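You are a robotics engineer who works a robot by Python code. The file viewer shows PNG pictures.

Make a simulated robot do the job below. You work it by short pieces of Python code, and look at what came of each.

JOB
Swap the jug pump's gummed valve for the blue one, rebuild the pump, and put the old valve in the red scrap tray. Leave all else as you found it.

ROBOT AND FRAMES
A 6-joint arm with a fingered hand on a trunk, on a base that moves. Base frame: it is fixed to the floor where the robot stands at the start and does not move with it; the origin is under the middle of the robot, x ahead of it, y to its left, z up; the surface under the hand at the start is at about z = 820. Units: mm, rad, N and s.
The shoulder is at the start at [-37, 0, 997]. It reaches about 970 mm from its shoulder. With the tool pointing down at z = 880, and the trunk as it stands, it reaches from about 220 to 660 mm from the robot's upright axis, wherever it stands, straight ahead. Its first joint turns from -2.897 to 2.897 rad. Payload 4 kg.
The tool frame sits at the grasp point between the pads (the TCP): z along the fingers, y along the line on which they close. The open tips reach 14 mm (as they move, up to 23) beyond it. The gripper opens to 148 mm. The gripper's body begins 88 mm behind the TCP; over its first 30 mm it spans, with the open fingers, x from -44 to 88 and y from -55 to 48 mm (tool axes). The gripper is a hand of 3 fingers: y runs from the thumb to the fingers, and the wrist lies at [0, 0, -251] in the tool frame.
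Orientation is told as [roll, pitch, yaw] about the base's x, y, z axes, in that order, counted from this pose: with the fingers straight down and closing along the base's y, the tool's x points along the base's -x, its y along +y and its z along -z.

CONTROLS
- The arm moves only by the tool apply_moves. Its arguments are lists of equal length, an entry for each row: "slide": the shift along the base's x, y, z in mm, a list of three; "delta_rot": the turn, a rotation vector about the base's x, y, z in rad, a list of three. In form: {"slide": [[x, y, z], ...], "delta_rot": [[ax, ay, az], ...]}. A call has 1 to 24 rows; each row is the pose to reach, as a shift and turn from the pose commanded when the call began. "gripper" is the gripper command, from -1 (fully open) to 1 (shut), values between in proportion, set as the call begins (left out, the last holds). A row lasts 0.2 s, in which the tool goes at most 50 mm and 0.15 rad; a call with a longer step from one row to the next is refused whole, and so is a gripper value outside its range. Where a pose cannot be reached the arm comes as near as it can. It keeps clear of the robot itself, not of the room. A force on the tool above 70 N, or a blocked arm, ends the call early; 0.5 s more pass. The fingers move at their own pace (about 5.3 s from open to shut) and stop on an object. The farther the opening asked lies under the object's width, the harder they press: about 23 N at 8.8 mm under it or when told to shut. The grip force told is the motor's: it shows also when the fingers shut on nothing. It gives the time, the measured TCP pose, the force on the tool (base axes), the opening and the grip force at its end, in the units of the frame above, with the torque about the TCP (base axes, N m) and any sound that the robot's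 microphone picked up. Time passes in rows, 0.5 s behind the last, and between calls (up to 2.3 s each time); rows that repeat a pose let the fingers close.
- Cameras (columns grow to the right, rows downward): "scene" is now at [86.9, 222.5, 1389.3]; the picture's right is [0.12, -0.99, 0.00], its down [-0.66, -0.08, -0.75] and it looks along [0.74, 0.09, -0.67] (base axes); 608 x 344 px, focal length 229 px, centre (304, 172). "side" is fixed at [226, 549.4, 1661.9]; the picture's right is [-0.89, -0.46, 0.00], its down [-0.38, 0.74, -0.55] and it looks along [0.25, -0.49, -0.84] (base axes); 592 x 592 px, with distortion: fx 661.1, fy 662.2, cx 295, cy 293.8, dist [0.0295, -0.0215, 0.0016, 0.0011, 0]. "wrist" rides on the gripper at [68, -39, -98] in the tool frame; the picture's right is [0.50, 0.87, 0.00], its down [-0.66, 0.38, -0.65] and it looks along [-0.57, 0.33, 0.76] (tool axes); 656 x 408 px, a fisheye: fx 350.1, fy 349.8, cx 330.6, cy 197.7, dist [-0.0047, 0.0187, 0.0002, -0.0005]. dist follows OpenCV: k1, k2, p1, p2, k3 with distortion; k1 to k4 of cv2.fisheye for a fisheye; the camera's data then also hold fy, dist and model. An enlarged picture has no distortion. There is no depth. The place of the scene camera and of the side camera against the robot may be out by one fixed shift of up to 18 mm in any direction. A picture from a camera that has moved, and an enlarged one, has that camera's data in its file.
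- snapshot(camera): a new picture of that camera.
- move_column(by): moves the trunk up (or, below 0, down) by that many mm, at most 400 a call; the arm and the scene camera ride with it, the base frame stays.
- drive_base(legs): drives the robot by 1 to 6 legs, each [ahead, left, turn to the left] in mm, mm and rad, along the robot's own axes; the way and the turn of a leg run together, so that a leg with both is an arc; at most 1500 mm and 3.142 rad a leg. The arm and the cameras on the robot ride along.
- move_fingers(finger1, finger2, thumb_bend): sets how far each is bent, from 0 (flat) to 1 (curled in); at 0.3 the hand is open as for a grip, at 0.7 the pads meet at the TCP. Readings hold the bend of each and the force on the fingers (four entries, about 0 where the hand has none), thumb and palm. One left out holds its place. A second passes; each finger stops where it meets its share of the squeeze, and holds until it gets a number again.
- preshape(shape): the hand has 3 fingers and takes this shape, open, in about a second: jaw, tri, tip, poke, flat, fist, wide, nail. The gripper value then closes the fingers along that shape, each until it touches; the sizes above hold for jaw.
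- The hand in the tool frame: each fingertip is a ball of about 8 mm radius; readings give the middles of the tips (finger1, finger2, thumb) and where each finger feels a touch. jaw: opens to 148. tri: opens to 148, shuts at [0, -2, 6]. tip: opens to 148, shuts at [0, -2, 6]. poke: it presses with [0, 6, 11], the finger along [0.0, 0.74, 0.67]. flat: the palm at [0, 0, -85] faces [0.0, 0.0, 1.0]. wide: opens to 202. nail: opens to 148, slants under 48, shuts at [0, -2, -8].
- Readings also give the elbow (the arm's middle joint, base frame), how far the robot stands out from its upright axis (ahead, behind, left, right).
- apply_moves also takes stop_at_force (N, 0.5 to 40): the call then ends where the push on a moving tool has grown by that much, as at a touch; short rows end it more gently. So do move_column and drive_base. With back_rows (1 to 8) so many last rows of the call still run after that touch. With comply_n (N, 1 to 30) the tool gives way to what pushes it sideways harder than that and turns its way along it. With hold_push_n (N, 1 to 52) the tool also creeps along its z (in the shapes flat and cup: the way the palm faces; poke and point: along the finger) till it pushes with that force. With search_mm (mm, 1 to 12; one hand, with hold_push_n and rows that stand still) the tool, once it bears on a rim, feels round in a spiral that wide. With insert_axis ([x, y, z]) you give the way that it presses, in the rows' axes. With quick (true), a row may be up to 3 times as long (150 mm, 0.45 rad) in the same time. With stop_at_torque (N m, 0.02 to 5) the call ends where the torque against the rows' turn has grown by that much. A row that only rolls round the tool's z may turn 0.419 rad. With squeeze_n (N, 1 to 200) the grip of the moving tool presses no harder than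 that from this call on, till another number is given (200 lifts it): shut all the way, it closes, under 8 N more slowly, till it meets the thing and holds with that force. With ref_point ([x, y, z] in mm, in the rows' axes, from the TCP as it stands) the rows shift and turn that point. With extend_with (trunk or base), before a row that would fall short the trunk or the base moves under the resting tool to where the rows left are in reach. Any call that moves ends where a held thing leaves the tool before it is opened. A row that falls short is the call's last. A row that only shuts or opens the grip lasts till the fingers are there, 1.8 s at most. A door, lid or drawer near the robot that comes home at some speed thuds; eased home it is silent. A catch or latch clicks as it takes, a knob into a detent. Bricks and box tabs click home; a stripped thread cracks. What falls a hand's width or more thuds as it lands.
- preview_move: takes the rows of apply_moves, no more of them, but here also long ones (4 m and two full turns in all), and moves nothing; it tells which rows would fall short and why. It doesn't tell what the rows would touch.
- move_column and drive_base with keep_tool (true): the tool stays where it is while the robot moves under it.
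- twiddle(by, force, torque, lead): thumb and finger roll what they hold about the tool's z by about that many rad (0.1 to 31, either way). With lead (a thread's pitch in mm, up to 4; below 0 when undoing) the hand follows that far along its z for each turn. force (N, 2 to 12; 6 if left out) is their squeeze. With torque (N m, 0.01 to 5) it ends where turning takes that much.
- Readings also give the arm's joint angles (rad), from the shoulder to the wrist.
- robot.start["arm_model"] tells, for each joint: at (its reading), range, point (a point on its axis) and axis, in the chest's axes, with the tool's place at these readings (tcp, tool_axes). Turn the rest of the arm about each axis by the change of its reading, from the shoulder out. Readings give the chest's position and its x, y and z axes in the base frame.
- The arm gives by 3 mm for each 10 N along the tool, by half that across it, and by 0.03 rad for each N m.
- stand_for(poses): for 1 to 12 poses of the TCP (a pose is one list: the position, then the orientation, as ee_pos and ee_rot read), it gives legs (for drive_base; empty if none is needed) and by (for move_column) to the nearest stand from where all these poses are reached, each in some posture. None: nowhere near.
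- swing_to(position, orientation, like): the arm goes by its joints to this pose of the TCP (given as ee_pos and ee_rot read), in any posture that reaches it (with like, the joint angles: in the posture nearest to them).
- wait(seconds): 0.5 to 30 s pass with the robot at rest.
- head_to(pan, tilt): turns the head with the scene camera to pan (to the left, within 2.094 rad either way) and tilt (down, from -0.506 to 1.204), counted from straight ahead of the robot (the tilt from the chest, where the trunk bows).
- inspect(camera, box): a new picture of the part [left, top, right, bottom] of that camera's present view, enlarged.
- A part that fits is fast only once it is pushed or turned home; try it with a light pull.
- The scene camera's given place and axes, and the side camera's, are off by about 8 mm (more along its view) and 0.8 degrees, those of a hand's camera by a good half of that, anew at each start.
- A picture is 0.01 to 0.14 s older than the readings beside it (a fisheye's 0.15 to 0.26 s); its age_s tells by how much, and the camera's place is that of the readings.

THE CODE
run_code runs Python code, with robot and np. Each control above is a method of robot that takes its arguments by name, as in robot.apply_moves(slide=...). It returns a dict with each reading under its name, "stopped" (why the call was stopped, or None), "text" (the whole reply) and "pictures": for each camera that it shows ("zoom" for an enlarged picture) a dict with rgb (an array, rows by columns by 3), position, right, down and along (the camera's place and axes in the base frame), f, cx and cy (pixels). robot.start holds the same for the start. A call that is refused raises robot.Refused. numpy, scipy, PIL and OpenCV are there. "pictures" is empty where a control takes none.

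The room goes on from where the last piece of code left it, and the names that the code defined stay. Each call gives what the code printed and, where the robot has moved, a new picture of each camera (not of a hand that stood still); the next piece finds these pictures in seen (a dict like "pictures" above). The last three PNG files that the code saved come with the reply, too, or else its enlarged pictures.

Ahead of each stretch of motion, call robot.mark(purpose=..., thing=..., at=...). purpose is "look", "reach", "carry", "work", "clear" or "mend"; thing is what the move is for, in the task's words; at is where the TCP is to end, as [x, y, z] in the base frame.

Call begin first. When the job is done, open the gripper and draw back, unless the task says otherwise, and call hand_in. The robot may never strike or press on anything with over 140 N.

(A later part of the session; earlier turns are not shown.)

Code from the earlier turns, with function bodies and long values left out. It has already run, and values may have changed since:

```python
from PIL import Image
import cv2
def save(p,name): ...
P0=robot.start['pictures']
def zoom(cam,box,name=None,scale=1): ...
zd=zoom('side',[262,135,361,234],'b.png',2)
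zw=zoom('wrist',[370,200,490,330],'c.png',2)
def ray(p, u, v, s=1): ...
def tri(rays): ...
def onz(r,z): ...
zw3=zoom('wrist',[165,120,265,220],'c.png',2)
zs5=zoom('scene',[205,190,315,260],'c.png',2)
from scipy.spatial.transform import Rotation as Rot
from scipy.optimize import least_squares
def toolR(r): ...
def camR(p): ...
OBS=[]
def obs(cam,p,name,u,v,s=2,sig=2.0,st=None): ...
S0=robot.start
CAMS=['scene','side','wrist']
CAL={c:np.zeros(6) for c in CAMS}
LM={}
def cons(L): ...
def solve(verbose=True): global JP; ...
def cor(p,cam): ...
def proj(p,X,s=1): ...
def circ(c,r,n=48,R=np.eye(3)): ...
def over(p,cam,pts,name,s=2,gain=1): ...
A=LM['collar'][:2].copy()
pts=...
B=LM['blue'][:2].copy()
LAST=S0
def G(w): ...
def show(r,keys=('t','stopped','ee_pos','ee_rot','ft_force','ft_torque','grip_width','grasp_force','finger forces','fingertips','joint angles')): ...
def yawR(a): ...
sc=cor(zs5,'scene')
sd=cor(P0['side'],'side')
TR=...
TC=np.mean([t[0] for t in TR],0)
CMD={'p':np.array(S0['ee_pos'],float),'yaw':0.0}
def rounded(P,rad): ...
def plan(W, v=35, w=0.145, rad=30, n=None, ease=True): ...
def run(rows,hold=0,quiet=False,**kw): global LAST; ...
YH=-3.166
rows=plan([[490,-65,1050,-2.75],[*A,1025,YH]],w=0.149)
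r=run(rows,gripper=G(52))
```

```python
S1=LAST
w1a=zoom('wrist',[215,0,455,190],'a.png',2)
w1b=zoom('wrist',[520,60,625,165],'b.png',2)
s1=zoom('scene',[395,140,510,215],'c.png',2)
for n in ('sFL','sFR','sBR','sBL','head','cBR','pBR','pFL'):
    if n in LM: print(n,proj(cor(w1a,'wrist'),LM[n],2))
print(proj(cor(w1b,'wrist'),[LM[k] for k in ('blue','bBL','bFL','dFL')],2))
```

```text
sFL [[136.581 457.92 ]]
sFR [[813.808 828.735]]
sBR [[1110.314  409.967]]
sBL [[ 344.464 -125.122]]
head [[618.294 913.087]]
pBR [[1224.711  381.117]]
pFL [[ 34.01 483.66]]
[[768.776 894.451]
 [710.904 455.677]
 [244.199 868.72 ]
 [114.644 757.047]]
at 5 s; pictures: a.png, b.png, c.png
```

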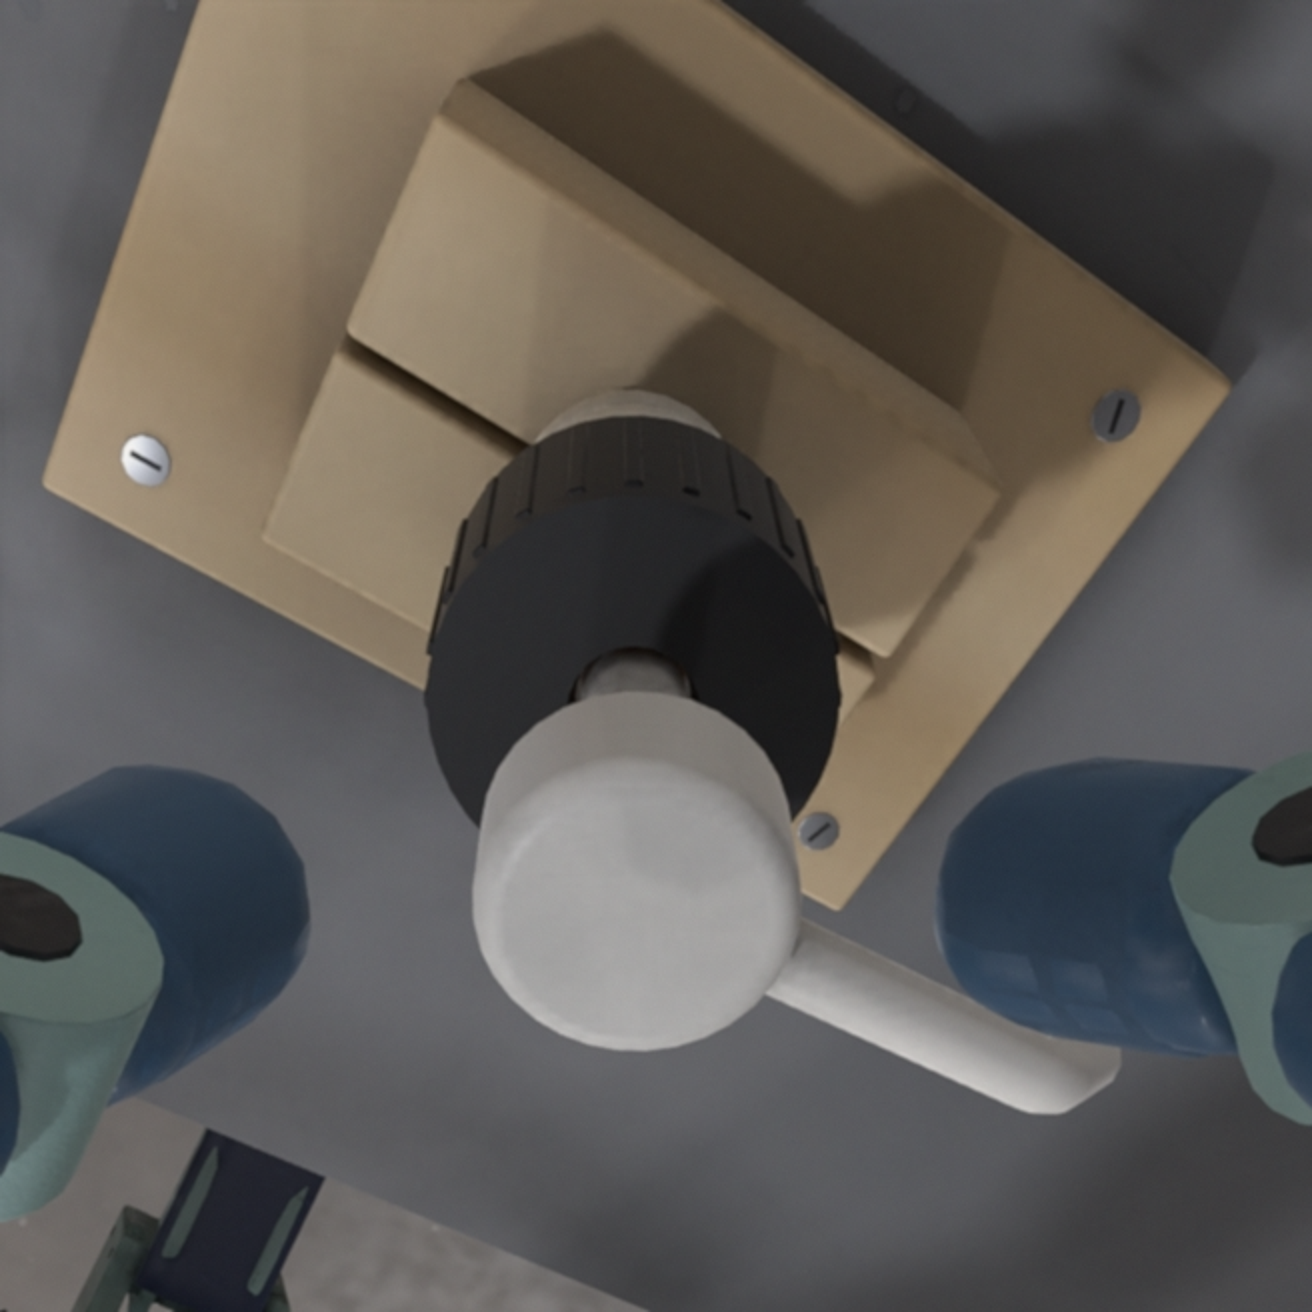

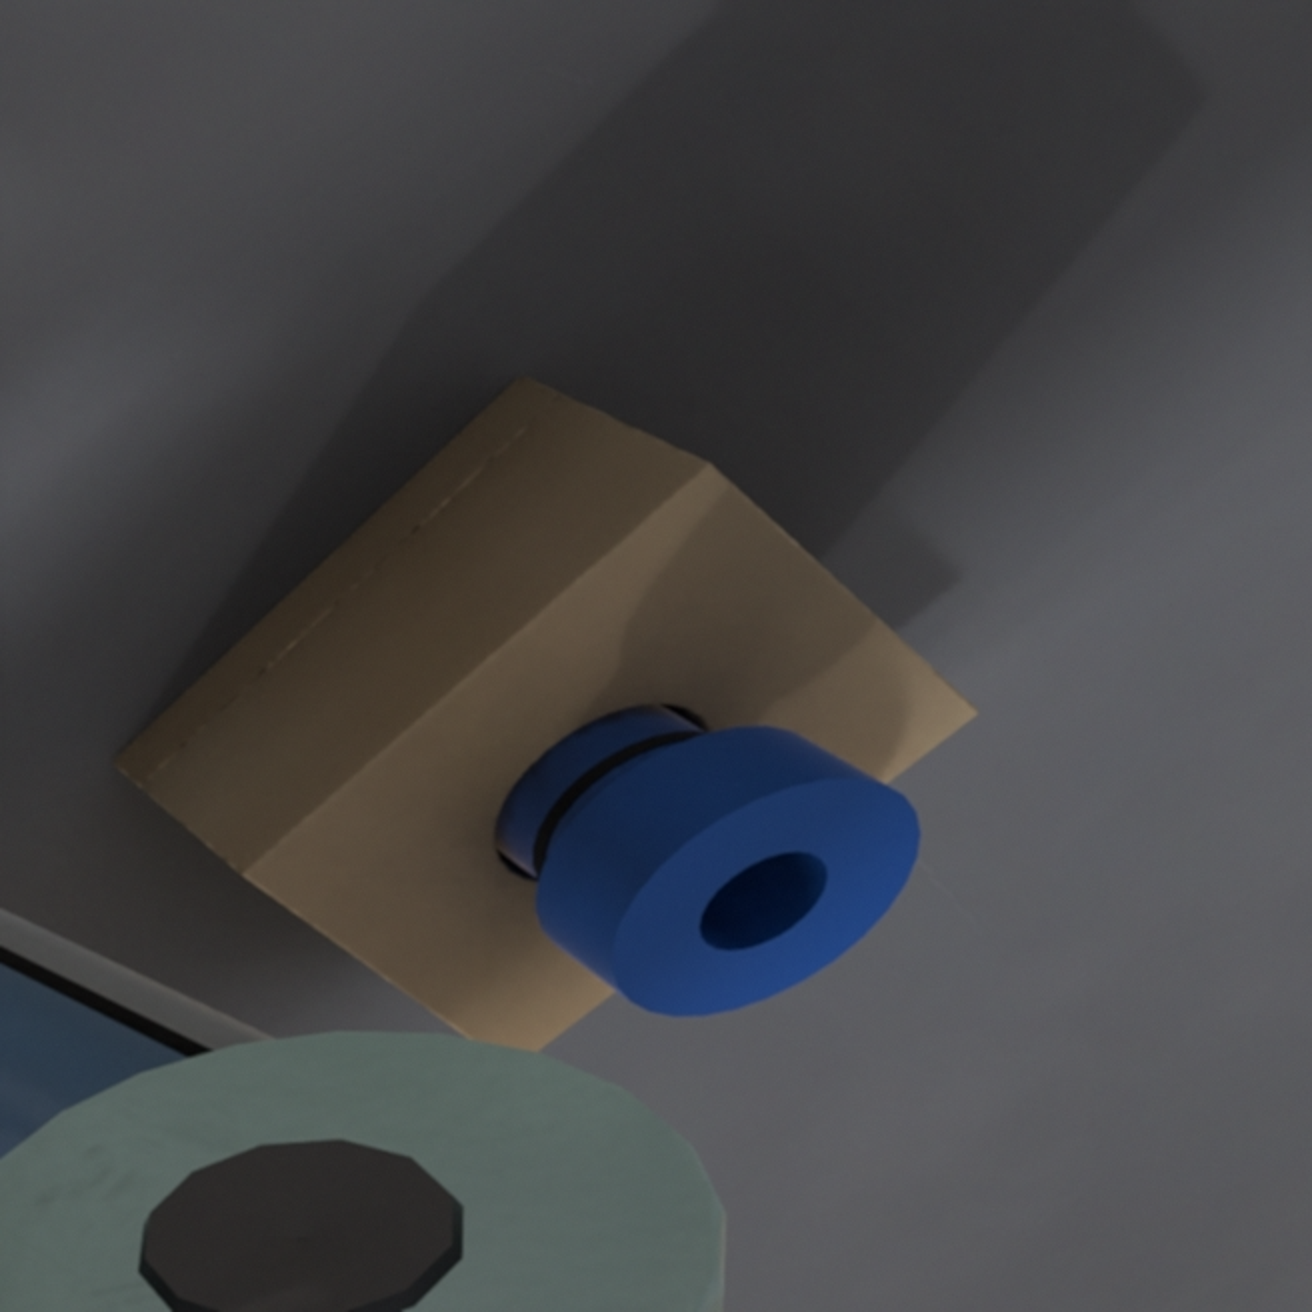

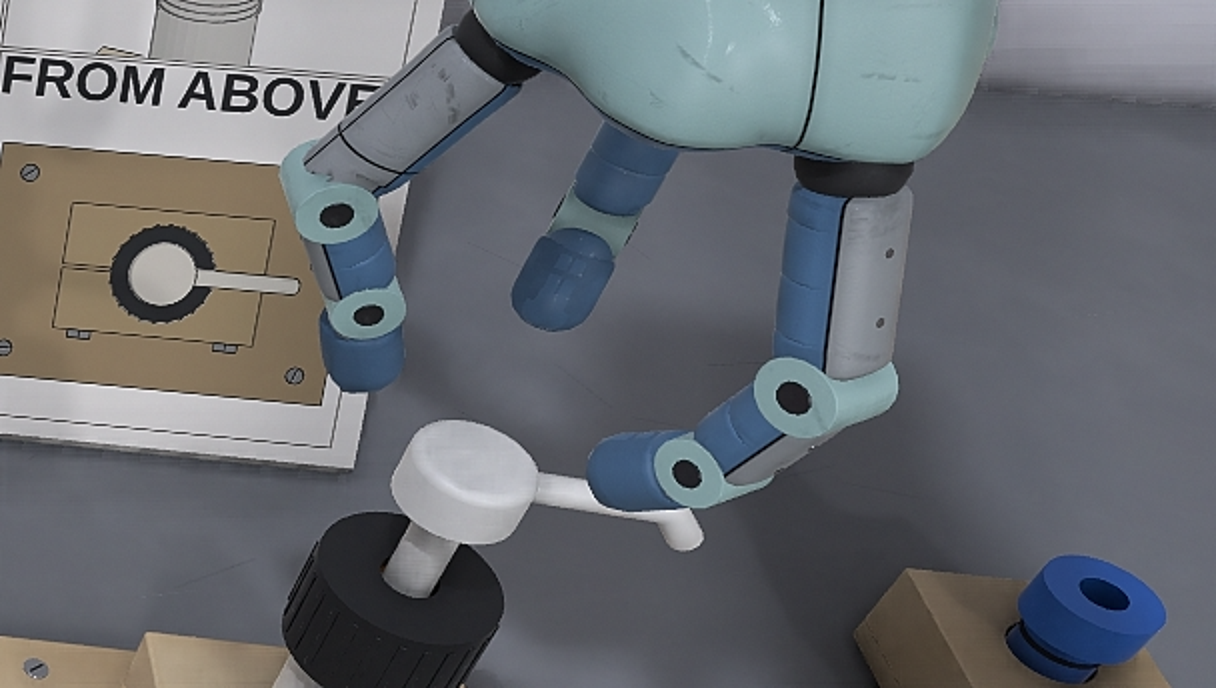

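```python
for n,uv,sg in (('sFL',(146,460),1.5),('sFR',(819,831),1.5),('sBR',(1116,416),1.5),('pBR',(1231,387),3),('pFL',(43,485),3),('pFR',(838,910),3),('cFL',(265,537),3),('head',(637,917),6)): obs('wrist',w1a,n,*uv,sig=sg)
for n,uv in (('blue',(763,901)),('bBL',(709,463)),('bFL',(243,875)),('dFL',(115,765))): obs('wrist',w1b,n,*uv)
def solve(verbose=True):
    global JP,VW
    names=sorted({o[2] for o in OBS if isinstance(o[2],str)})
    views=sorted({tuple(o[1][0].round(0)) for o in OBS if o[0]=='wrist'})
    x0=[CAL[c] for c in CAMS]+[JP]
    for n in names:
        if n not in LM:
            rs=[(o[1][0],o[1][1]@o[3]) for o in OBS if o[2]==n]
            LM[n]=tri(rs)[0] if len(rs)>1 else onz(rs[0],835)
        x0.append(LM[n])
    nv=24+3*len(names); x0=np.concatenate(x0+[np.zeros(6*len(views))])
    def f(x):
        cal={c:x[6*i:6*i+6] for i,c in enumerate(CAMS)}; J=x[18:24].reshape(2,3)
        dR={c:Rot.from_rotvec(cal[c][3:]).as_matrix() for c in CAMS}
        V=x[nv:].reshape(-1,6)
        for k,v in zip(views,V): cal[k]=cal['wrist']+v; dR[k]=Rot.from_rotvec(cal[k][3:]).as_matrix()
        L={n:x[24+3*i:27+3*i] for i,n in enumerate(names)}
        e=[]
        for cam,(o,R),n,dc,sg,tp in OBS:
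            ex=0
            if isinstance(n,str):
                X=L[n]
                if cam=='wrist': cam=tuple(o.round(0))
            elif n[0]=='J':
                a=np.radians(n[1]); r,z,w=J[n[2]]; w=w*n[3]
                X=tp[0]+tp[1]@np.array([r*np.cos(a)-w*np.sin(a),r*np.sin(a)+w*np.cos(a),z]); ex=0.5
            else: X=tp[0]+tp[1]@np.array(n[1:]); ex=0.5
            v=dR[cam].T@(R.T@(X-o)-cal[cam][:3]); D=np.linalg.norm(v); v/=D
            e+=list((v-dc)/np.hypot(sg,ex/D))
        for c,(st,sr) in zip(CAMS,((10,.012),(10,.012),(3,.007))): e+=list(cal[c][:3]/st)+list(cal[c][3:]/sr)
        e+=list((V/np.array([.4,.4,.4,.002,.002,.002])).ravel())
        return np.array(e+cons(L))
    s=least_squares(f,x0,x_scale='jac',loss='soft_l1',f_scale=2); x=s.x
    C=np.sqrt(np.diag(np.linalg.pinv(s.jac.T@s.jac)))
    for i,c in enumerate(CAMS): CAL[c]=x[6*i:6*i+6]; print(c,CAL[c][:3],np.degrees(CAL[c][3:]))
    JP=x[18:24]; VW=dict(zip(views,x[nv:].reshape(-1,6))); print('J',JP,'cost',s.cost); print(x[nv:].reshape(-1,6))
    for i,n in enumerate(names):
        LM[n]=x[24+3*i:27+3*i]
        if verbose is True or n in verbose: print(n,LM[n].round(1),C[24+3*i:27+3*i].round(1))
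    E=f(x)[:3*len(OBS)].reshape(-1,3)
    for o,e in zip(OBS,E):
        if np.linalg.norm(e)>2.5: print('res',o[0],o[2],np.linalg.norm(e).round(1))
solve()
```

```text
scene [ 4.07  -6.142 16.485] [-0.66  -0.294 -0.033]
side [1.294 1.588 1.702] [-0.071  0.163  0.257]
wrist [-0.328  1.165  4.086] [0.17  0.353 0.367]
J [ 78.662 -17.82    8.722  66.901 -49.543   9.1  ] cost 10.749031183919902
[[-0.092 -0.09   0.204  0.001 -0.001  0.001]
 [-0.105  0.119 -0.18  -0.     0.001 -0.001]]
bBL [ 609.3 -257.1  855.3] [1.1 0.8 1.8]
bFL [ 549.4 -255.8  855.3] [0.9 0.7 1.8]
bFR [ 548.  -315.6  855.3] [1.  0.9 1.8]
blue [ 578.8 -286.5  883.4] [1.  0.8 1.7]
cFL [476.6   1.8 875.5] [0.7 0.9 1.7]
cFR [474.2 -86.8 875.5] [0.7 0.7 1.7]
collar [504.8 -43.4 944.2] [0.7 0.7 1.6]
dFL [ 549.4 -255.8  821.9] [0.9 0.7 1.9]
dFR [ 547.9 -315.5  821.7] [1.  0.9 1.9]
head [504.8 -43.4 989.7] [0.7 0.7 1.5]
kL [671.2 312.6 827.8] [2.1 2.2 2.6]
kR [ 663.1 -108.3  826. ] [1.8 1.3 2.5]
kTR [ 811.7 -110.3 1088.9] [5.9 4.  3.8]
pBL [561.1  35.3 836.5] [1.1 1.1 1.8]
pBR [ 557.1 -124.5  836.5] [0.9 0.7 1.8]
pFL [452.   37.9 836.5] [0.8 1.  1.8]
pFR [ 448.  -121.5  836.6] [0.6 0.6 1.8]
qFL [452.   37.9 821.8] [0.8 1.  1.9]
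qFR [ 447.9 -121.6  821.8] [0.6 0.6 1.9]
sBL [548.7  21.8 837.7] [0.9 0.9 1.8]
sBR [ 545.2 -110.8  837.7] [0.8 0.6 1.8]
sFL [464.4  24.1 837.7] [0.7 0.9 1.8]
sFR [ 460.9 -108.5  837.7] [0.6 0.5 1.8]
spout [ 502.9 -101.7  969.7] [0.9 0.9 1.7]
at 5 s; pictures: none, as the robot has not moved
```

```python
A=LM['collar'][:2].copy(); OFF=np.array([0.3,0.6,-1.1])
def C(x,y,z,yaw): return [x-OFF[0],y-OFF[1],z-OFF[2],yaw]
r=run(plan([C(*A,986.6,YH)],v=14),gripper=G(40))
r=run([[*CMD['p'],CMD['yaw']]],gripper=1); print(r['text']); S2=r
w2=zoom('wrist',[230,90,440,290],'a.png',1)
s2=zoom('scene',[385,165,486,222],'b.png',2)
```

```text
t: 6.4 | stopped: None | ee_pos: [504.5, -42.3, 988.5] | ee_rot: [-0.003, 0.002, 3.118] | ft_force: [0.4, 0.1, 0.3] | ft_torque: [-0.03, 0.02, 0.01] | grip_width: 37.8 | grasp_force: 0.1 | finger forces: [0.0, 0.0, 0.0, 0.0, 0.0, 0.1] | fingertips: [[23.9, 14.0, 5.9], [-23.9, 14.4, 5.7], [1.6, -27.9, 5.6]] | joint angles: [0.091, 0.272, 0.0, 1.426, 0.024, 1.244, 1.497]
    {"joints allow a turn about the tool's z of": [1.396, -4.363]}
t: 7.6 | stopped: None | ee_pos: [504.1, -43.3, 986.2] | ee_rot: [-0.005, 0.002, 3.118] | ft_force: [0.4, -0.4, -1.2] | ft_torque: [-0.01, 0.02, 0.01] | grip_width: 24.4 | grasp_force: 23.0 | finger forces: [20.4, 20.0, 0.0, 0.0, 20.9, 0.0] | fingertips: [[17.4, 10.4, 5.2], [-16.9, 9.9, 6.2], [0.3, -18.4, 4.3]] | joint angles: [0.091, 0.272, 0.0, 1.428, 0.024, 1.243, 1.499]
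    {'mean force': [-0.27, 0.04, 0.3], 'touch': [[13.1, 7.9, 6.0], [-12.2, 8.4, 5.8], [0.3, -13.7, 6.1]], "joints allow a turn about the tool's z of": [1.396, -4.363]}
t: 7.6
ee_pos: [504.1, -43.3, 986.2]
ee_rot: [-0.005, 0.002, 3.118]
ft_force: [0.4, -0.4, -1.2]
mean force: [-0.27, 0.04, 0.3]
ft_torque: [-0.01, 0.02, 0.01]
grip_width: 24.4
grasp_force: 23.0
shape: jaw
bend: [0.64, 0.64, 0.64]
finger forces: [20.4, 20.0, 0.0, 0.0, 20.9, 0.0]
fingertips: [[17.4, 10.4, 5.2], [-16.9, 9.9, 6.2], [0.3, -18.4, 4.3]]
touch: [[13.1, 7.9, 6.0], [-12.2, 8.4, 5.8], [0.3, -13.7, 6.1]]
joint angles: [0.091, 0.272, 0.0, 1.428, 0.024, 1.243, 1.499]
elbow: [165.3, -10.3, 1312.8]
joints allow a turn about the tool's z of: [1.396, -4.363]
trunk travel left (down, up): [-146.0, 171.0]
robot x, y, heading: [-2.1, 0.6, 0.001]
stands out: [600.0, 316.0, 330.0, 260.0]
chest position: [-67.1, -0.5, 1002.0]
chest axes: [[0.9803, 0.0, -0.1976], [0.0, 1.0, 0.0], [0.1976, 0.0, 0.9803]]
head pan, tilt: [0.119, 0.73]
at 8 s; pictures: scene, wrist, side, a.png, b.png
```

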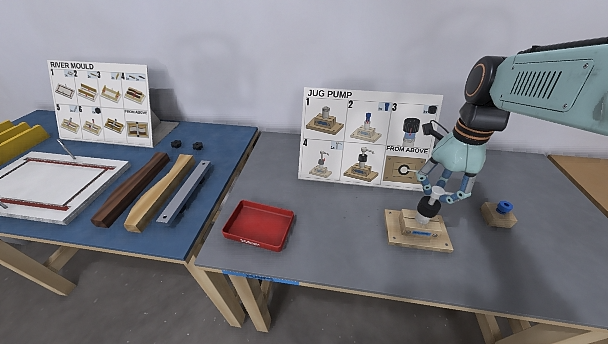

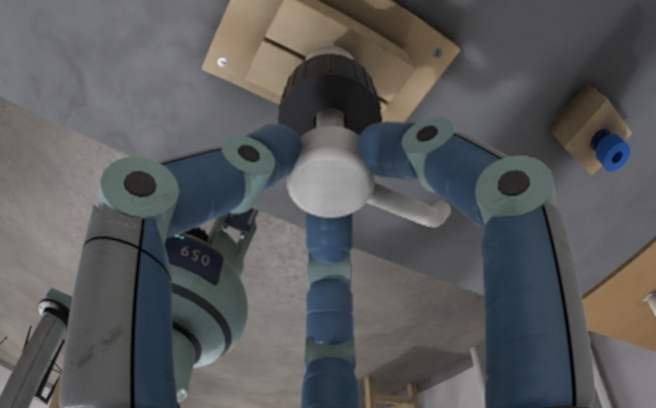

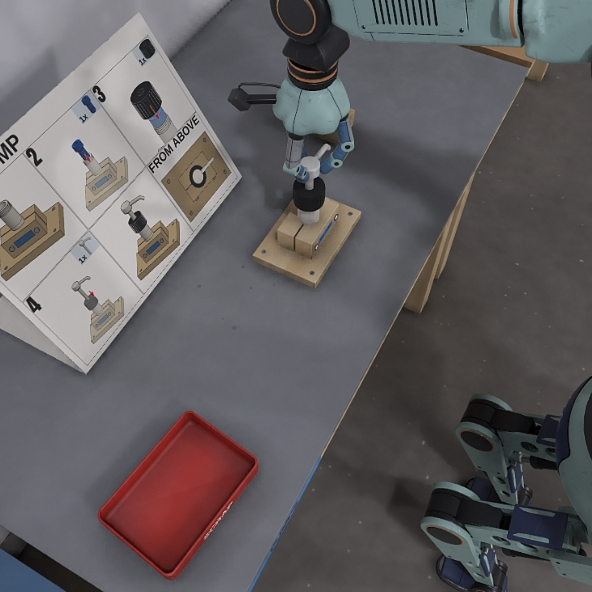

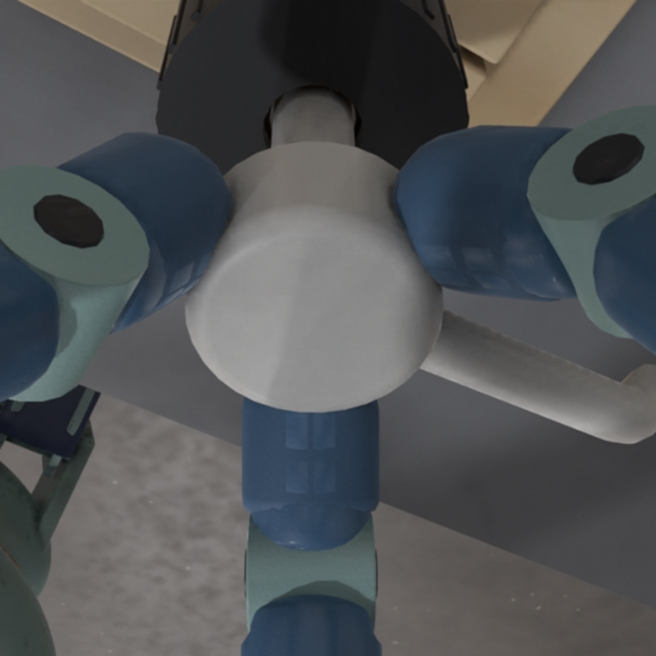

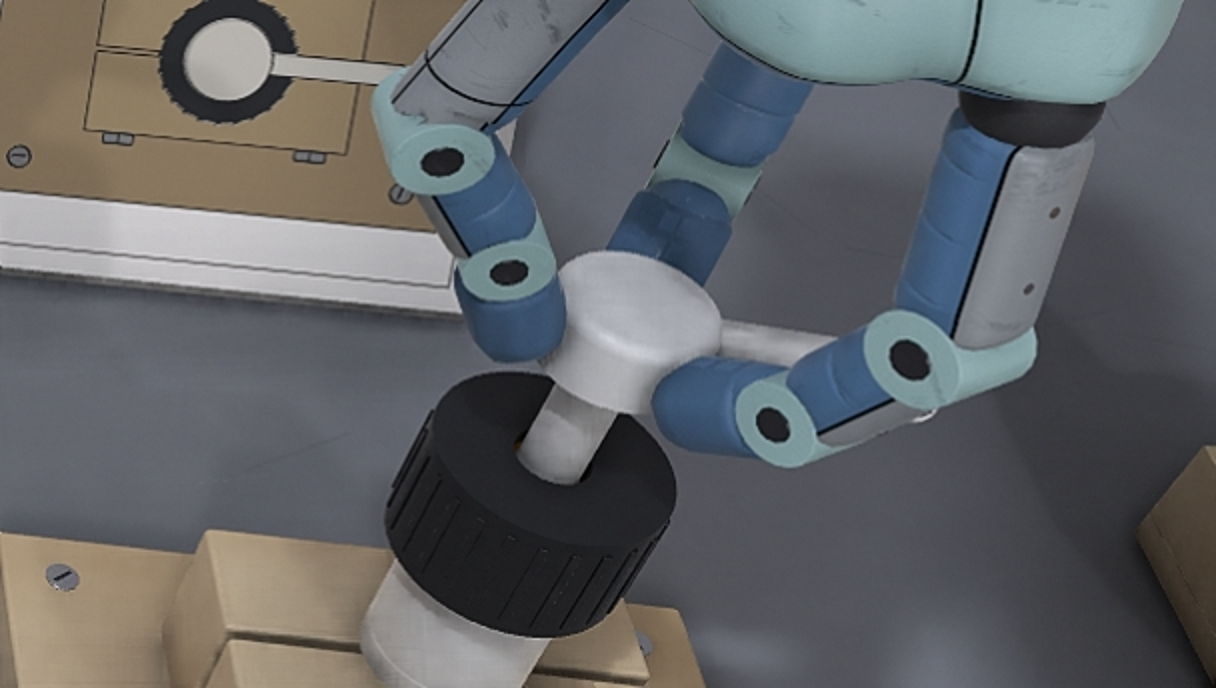

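```python
PH=CMD['p'].copy()
robot.mark(purpose='work',thing='pump head',at=[*map(float,A),1042])
rows=[[*PH[:2],PH[2]+d,YH] for d in (1.5,4,7,10,14,18,23,28,33,38,43,48,52,55)]
r=run(rows,stop_at_force=35); S3=r
w3=zoom('wrist',[230,40,440,250],'a.png',1)
s3=zoom('scene',[390,160,491,217],'b.png',2)
d3=zoom('side',[262,115,361,214],'c.png',2)
```

```text
t: 10.7 | stopped: None | ee_pos: [506.2, -43.0, 1042.0] | ee_rot: [-0.003, 0.002, 3.118] | ft_force: [0.8, 0.5, -0.2] | ft_torque: [0.0, 0.0, 0.02] | grip_width: 24.5 | grasp_force: 23.0 | finger forces: [21.0, 20.3, 0.0, 0.1, 21.1, 0.1] | fingertips: [[17.4, 10.4, 5.2], [-16.9, 9.9, 6.2], [0.0, -17.7, 4.4]] | joint angles: [0.094, 0.251, 0.0, 1.302, 0.023, 1.388, 1.499]
    {'touch': [[12.9, 7.9, 6.8], [-12.0, 7.7, 5.9], [-0.5, -14.5, 5.1]], "joints allow a turn about the tool's z of": [1.396, -4.363], 'heard': 'pop'}
at 11 s; pictures: scene, wrist, side, a.png, b.png, c.png
```

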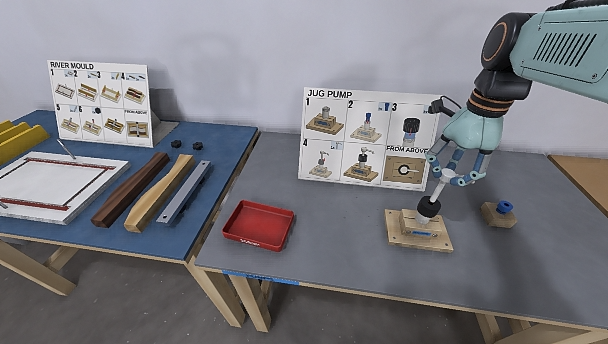

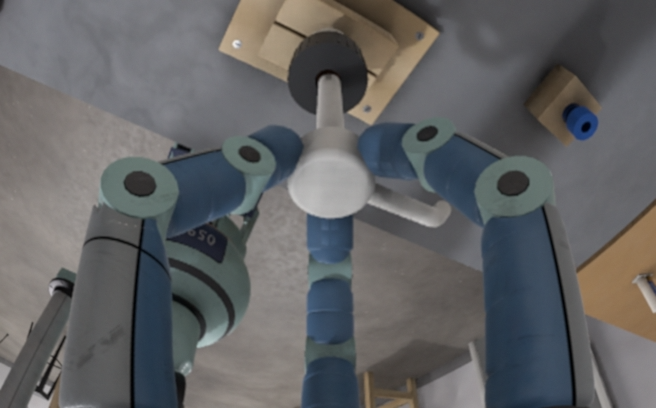

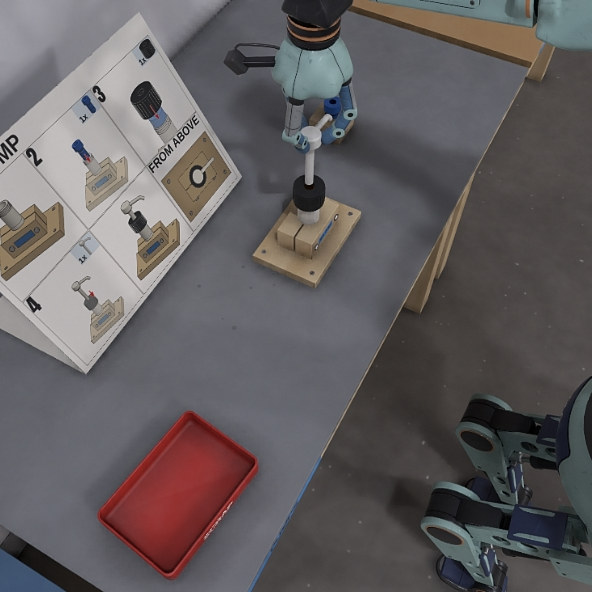

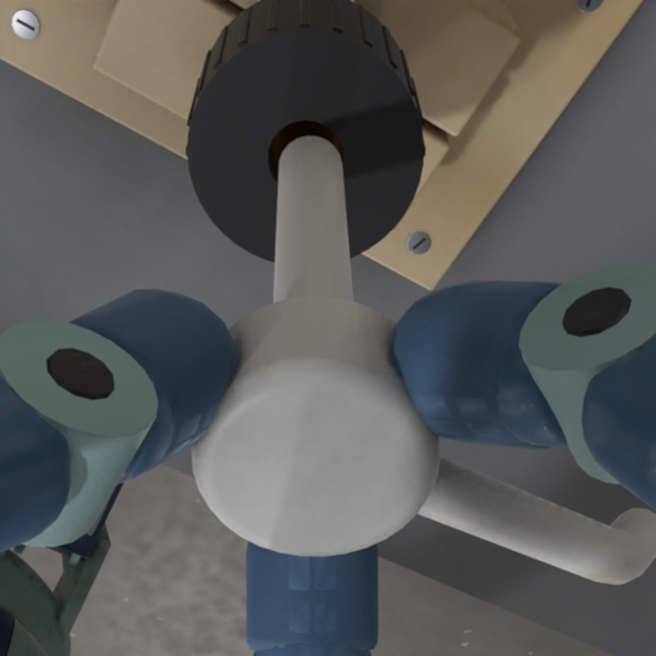

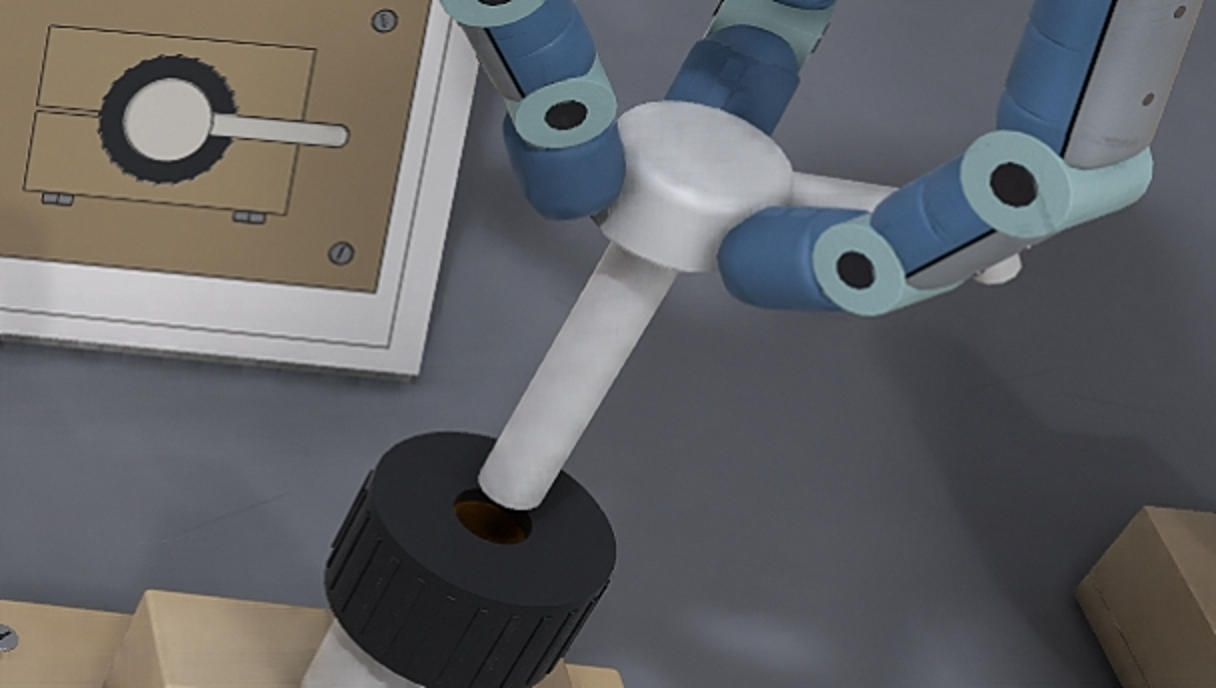

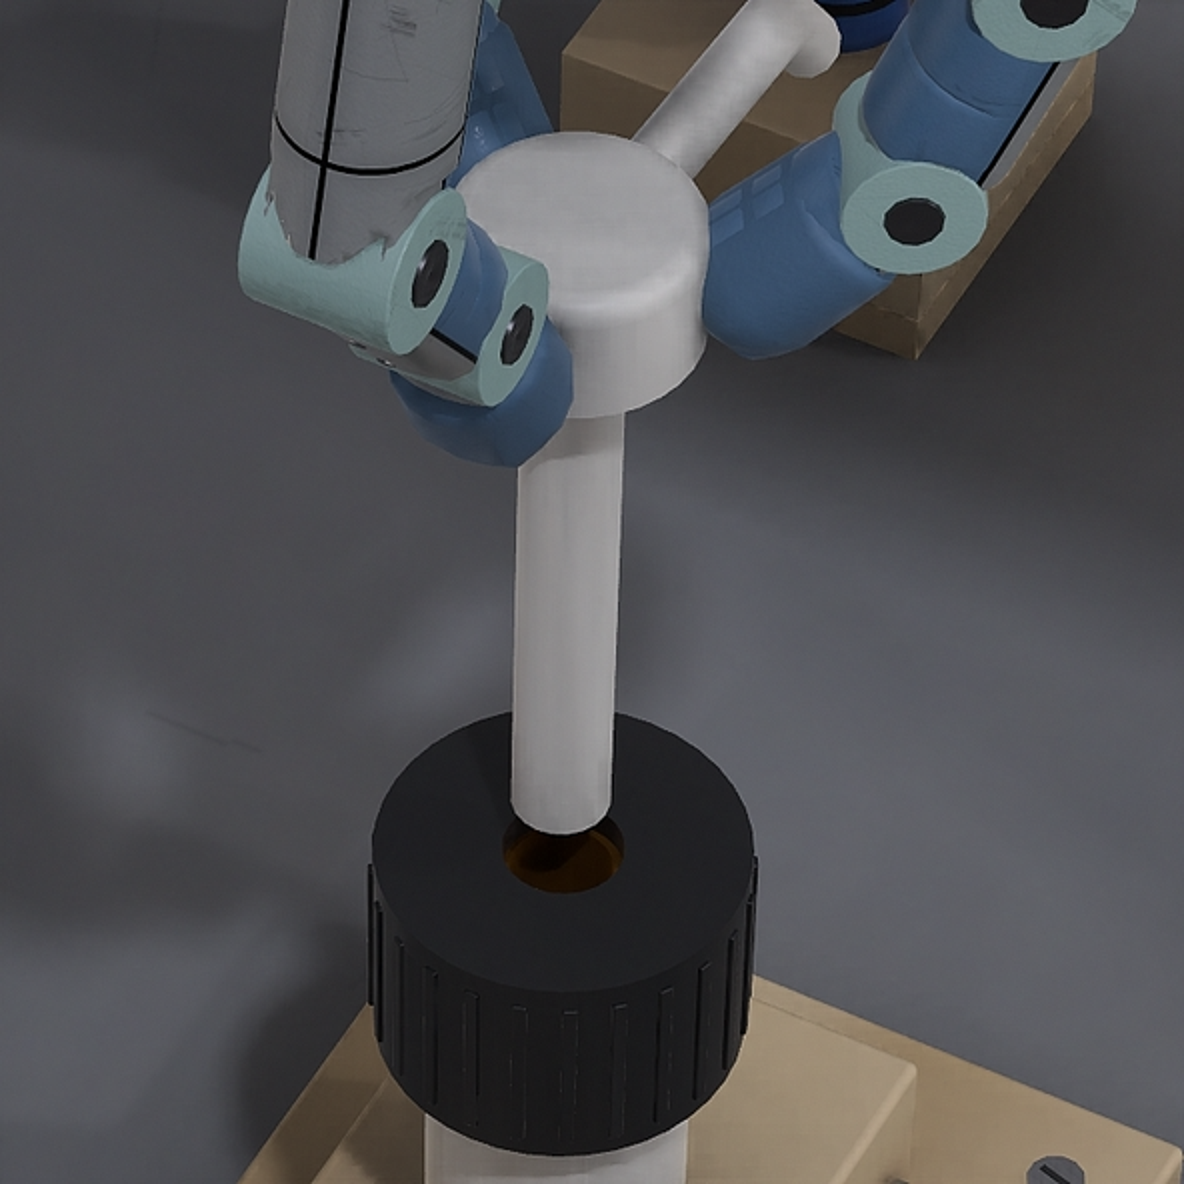

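```python
from scipy.ndimage import map_coordinates, gaussian_filter
def axisR(t): # t: slopes of the up axis
    u=np.array([t[0],t[1],1.]);u/=np.linalg.norm(u); v=np.cross([0,0,1],u); s=np.linalg.norm(v)
    return Rot.from_rotvec(v/s*np.arcsin(s) if s>1e-9 else v).as_matrix()
def feats(x,q,F):
    # F: ('L',r,h0,h1[,sides]) silhouette lines; ('C',r,h,a0,a1) arcs, angle 0 toward the camera. h up from the origin
    R=axisR(x[3:5]); c=R.T@(q['position']-x[:3]); a0=np.arctan2(c[1],c[0]); D=np.hypot(*c[:2]); P=[];T=[]
    for f in F:
        if f[0]=='L':
            for sg in (f[4] if len(f)>4 else (1,-1)):
                a=a0+sg*np.arccos(f[1]/D)
                for h in np.linspace(f[2],f[3],max(4,int(abs(f[3]-f[2])/2))): P.append([f[1]*np.cos(a),f[1]*np.sin(a),h]);T.append([0,0,1])
        else:
            for a in a0+np.radians(np.arange(f[3],f[4]+1,10)): P.append([f[1]*np.cos(a),f[1]*np.sin(a),f[2]]);T.append([-np.sin(a),np.cos(a),0])
    P=np.array(P)@R.T+x[:3];T=np.array(T)@R.T
    u=proj(q,P);t=proj(q,P+0.1*T)-u;t/=np.linalg.norm(t,axis=1)[:,None]
    return u,np.stack([-t[:,1],t[:,0]],1),P
def fitcyl(x0,views,free=(0,1,2,3,4),wins=(1.5,1.0,0.6),names=None,gain=1):
    x=np.array(x0,float); free=list(free)
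    Q=[cor(p,c) if c else p for p,c,F in views]; IM=[gaussian_filter(np.sqrt(p['rgb'].astype(float)),(0.8,0.8,0)) for p,c,F in views]
    for win in wins:
        M=[]
        for q,im,(p,c,F) in zip(Q,IM,views):
            u,n,P=feats(x,q,F); k=q['f']/((P-q['position'])@q['along']).mean(); ts=np.arange(-max(win*k,2),max(win*k,2)+.01,0.25)
            S=u[:,None]+ts[None,:,None]*n[:,None]
            v=np.stack([map_coordinates(im[...,j],[S[...,1],S[...,0]],order=3,mode='nearest') for j in range(3)],-1)
            g=np.linalg.norm(np.gradient(v,axis=1),axis=2); j=g.argmax(1); gm=g.max(1)
            w=np.clip(gm/0.15,0,1)*((j>0)&(j<len(ts)-1)); M.append((u+ts[j][:,None]*n,n,w,k))
        def f(y):
            z=x.copy();z[free]=y
            return np.concatenate([((feats(z,q,v[2])[0]-m[0])*m[1]).sum(1)*m[2]/m[3] for q,v,m in zip(Q,views,M)])
        s=least_squares(f,x[free],loss='cauchy',f_scale=0.25,x_scale='jac'); x[free]=s.x
    print('fit',x[:3].round(2),'tilt deg',np.degrees(x[3:5]).round(2),'med res',np.median(abs(s.fun)).round(2))
    if names:
        T=[]
        for q,(p,c,F) in zip(Q,views):
            im=(255*(p['rgb']/255.)**(1/gain)).astype(np.uint8); im=cv2.resize(im,None,fx=2,fy=2,interpolation=cv2.INTER_CUBIC); U=(feats(x,q,F)[0]+.5)*2-.5
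            for u,v in U: cv2.circle(im,(int(round(u)),int(round(v))),2,(255,0,0),-1)
            a=np.maximum(U.min(0)-70,0).astype(int);b=(U.max(0)+70).astype(int); im=im[a[1]:b[1],a[0]:b[0]]
            T.append(cv2.resize(im,(int(im.shape[1]*450/im.shape[0]),450),interpolation=cv2.INTER_AREA))
        Image.fromarray(np.hstack(T)).save(names)
    return x
FS=[('L',6,3,52),('C',6,0,-70,70)]
xp=fitcyl([505,-43.3,952.5,0,0],[(s3,'scene',FS+[('C',15,77.5,-30,30)]),(d3,'side',FS),(w3,'wrist',FS+[('C',15,77.5,-30,30)])],names='a.png',wins=(2,1,0.6))
print(tri([ray(cor(s3,'scene'),705,158,2),ray(cor(d3,'side'),577,218,2),ray(cor(w3,'wrist'),317,470,1)]))
```

```text
fit [505.86 -44.09 952.27] tilt deg [-0.19 -0.23] med res 0.1
(array([ 505.707,  -44.938, 1043.955]), [0.2, 0.2, 0.1])
at 11 s; pictures: a.png
```

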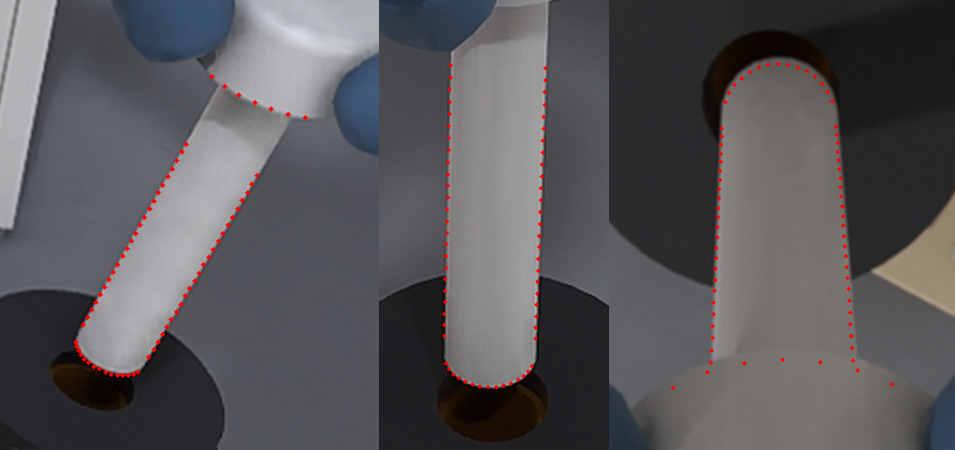

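```python
robot.mark(purpose='carry',thing='pump head',at=[539,42,912])
rows=plan([[504.5,-44,1052,YH],[538.6,46,1052,YH],[538.6,44.6,917,YH]],v=26,rad=[9,55]); print(len(rows))
r=run(rows); S4=r
w4=zoom('wrist',[250,20,410,180]); s4=zoom('scene',[345,178,446,235],'b.png',2); d4=zoom('side',[215,185,314,284],'c.png',2)
xp=fitcyl(np.r_[np.array(r['ee_pos'])+[-.3,-1,-90],0,0],[(s4,'scene',FS),(d4,'side',FS),(w4,'wrist',FS)],wins=(3,2,1,0.6))
edge=np.linspace(LM['pFL'],LM['pBL'],50)
over(w4,'wrist',[edge,edge-[0,0,14.7],circ(xp[:3],6,24)],'a.png')
```

```text
10
t: 13.1 | stopped: None | ee_pos: [537.8, 44.6, 915.6] | ee_rot: [-0.001, 0.002, 3.118] | ft_force: [0.3, 0.1, -0.5] | ft_torque: [0.0, 0.03, -0.04] | grip_width: 24.5 | grasp_force: 23.1 | finger forces: [20.5, 20.6, 0.0, 0.0, 21.6, 0.0] | fingertips: [[17.4, 10.4, 5.2], [-16.9, 9.9, 6.2], [-0.8, -18.9, 3.6]] | joint angles: [-0.084, 0.421, 0.0, 1.393, -0.017, 1.129, 1.684]
    {'touch': [[13.3, 7.8, 5.1], [-12.5, 7.5, 5.8], [0.3, -14.7, 4.4]], "joints allow a turn about the tool's z of": [1.222, -4.712]}
fit [538.67  44.54 826.54] tilt deg [ 0.73 -1.06] med res 0.17
at 13 s; pictures: scene, wrist, side, b.png, c.png, a.png
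```

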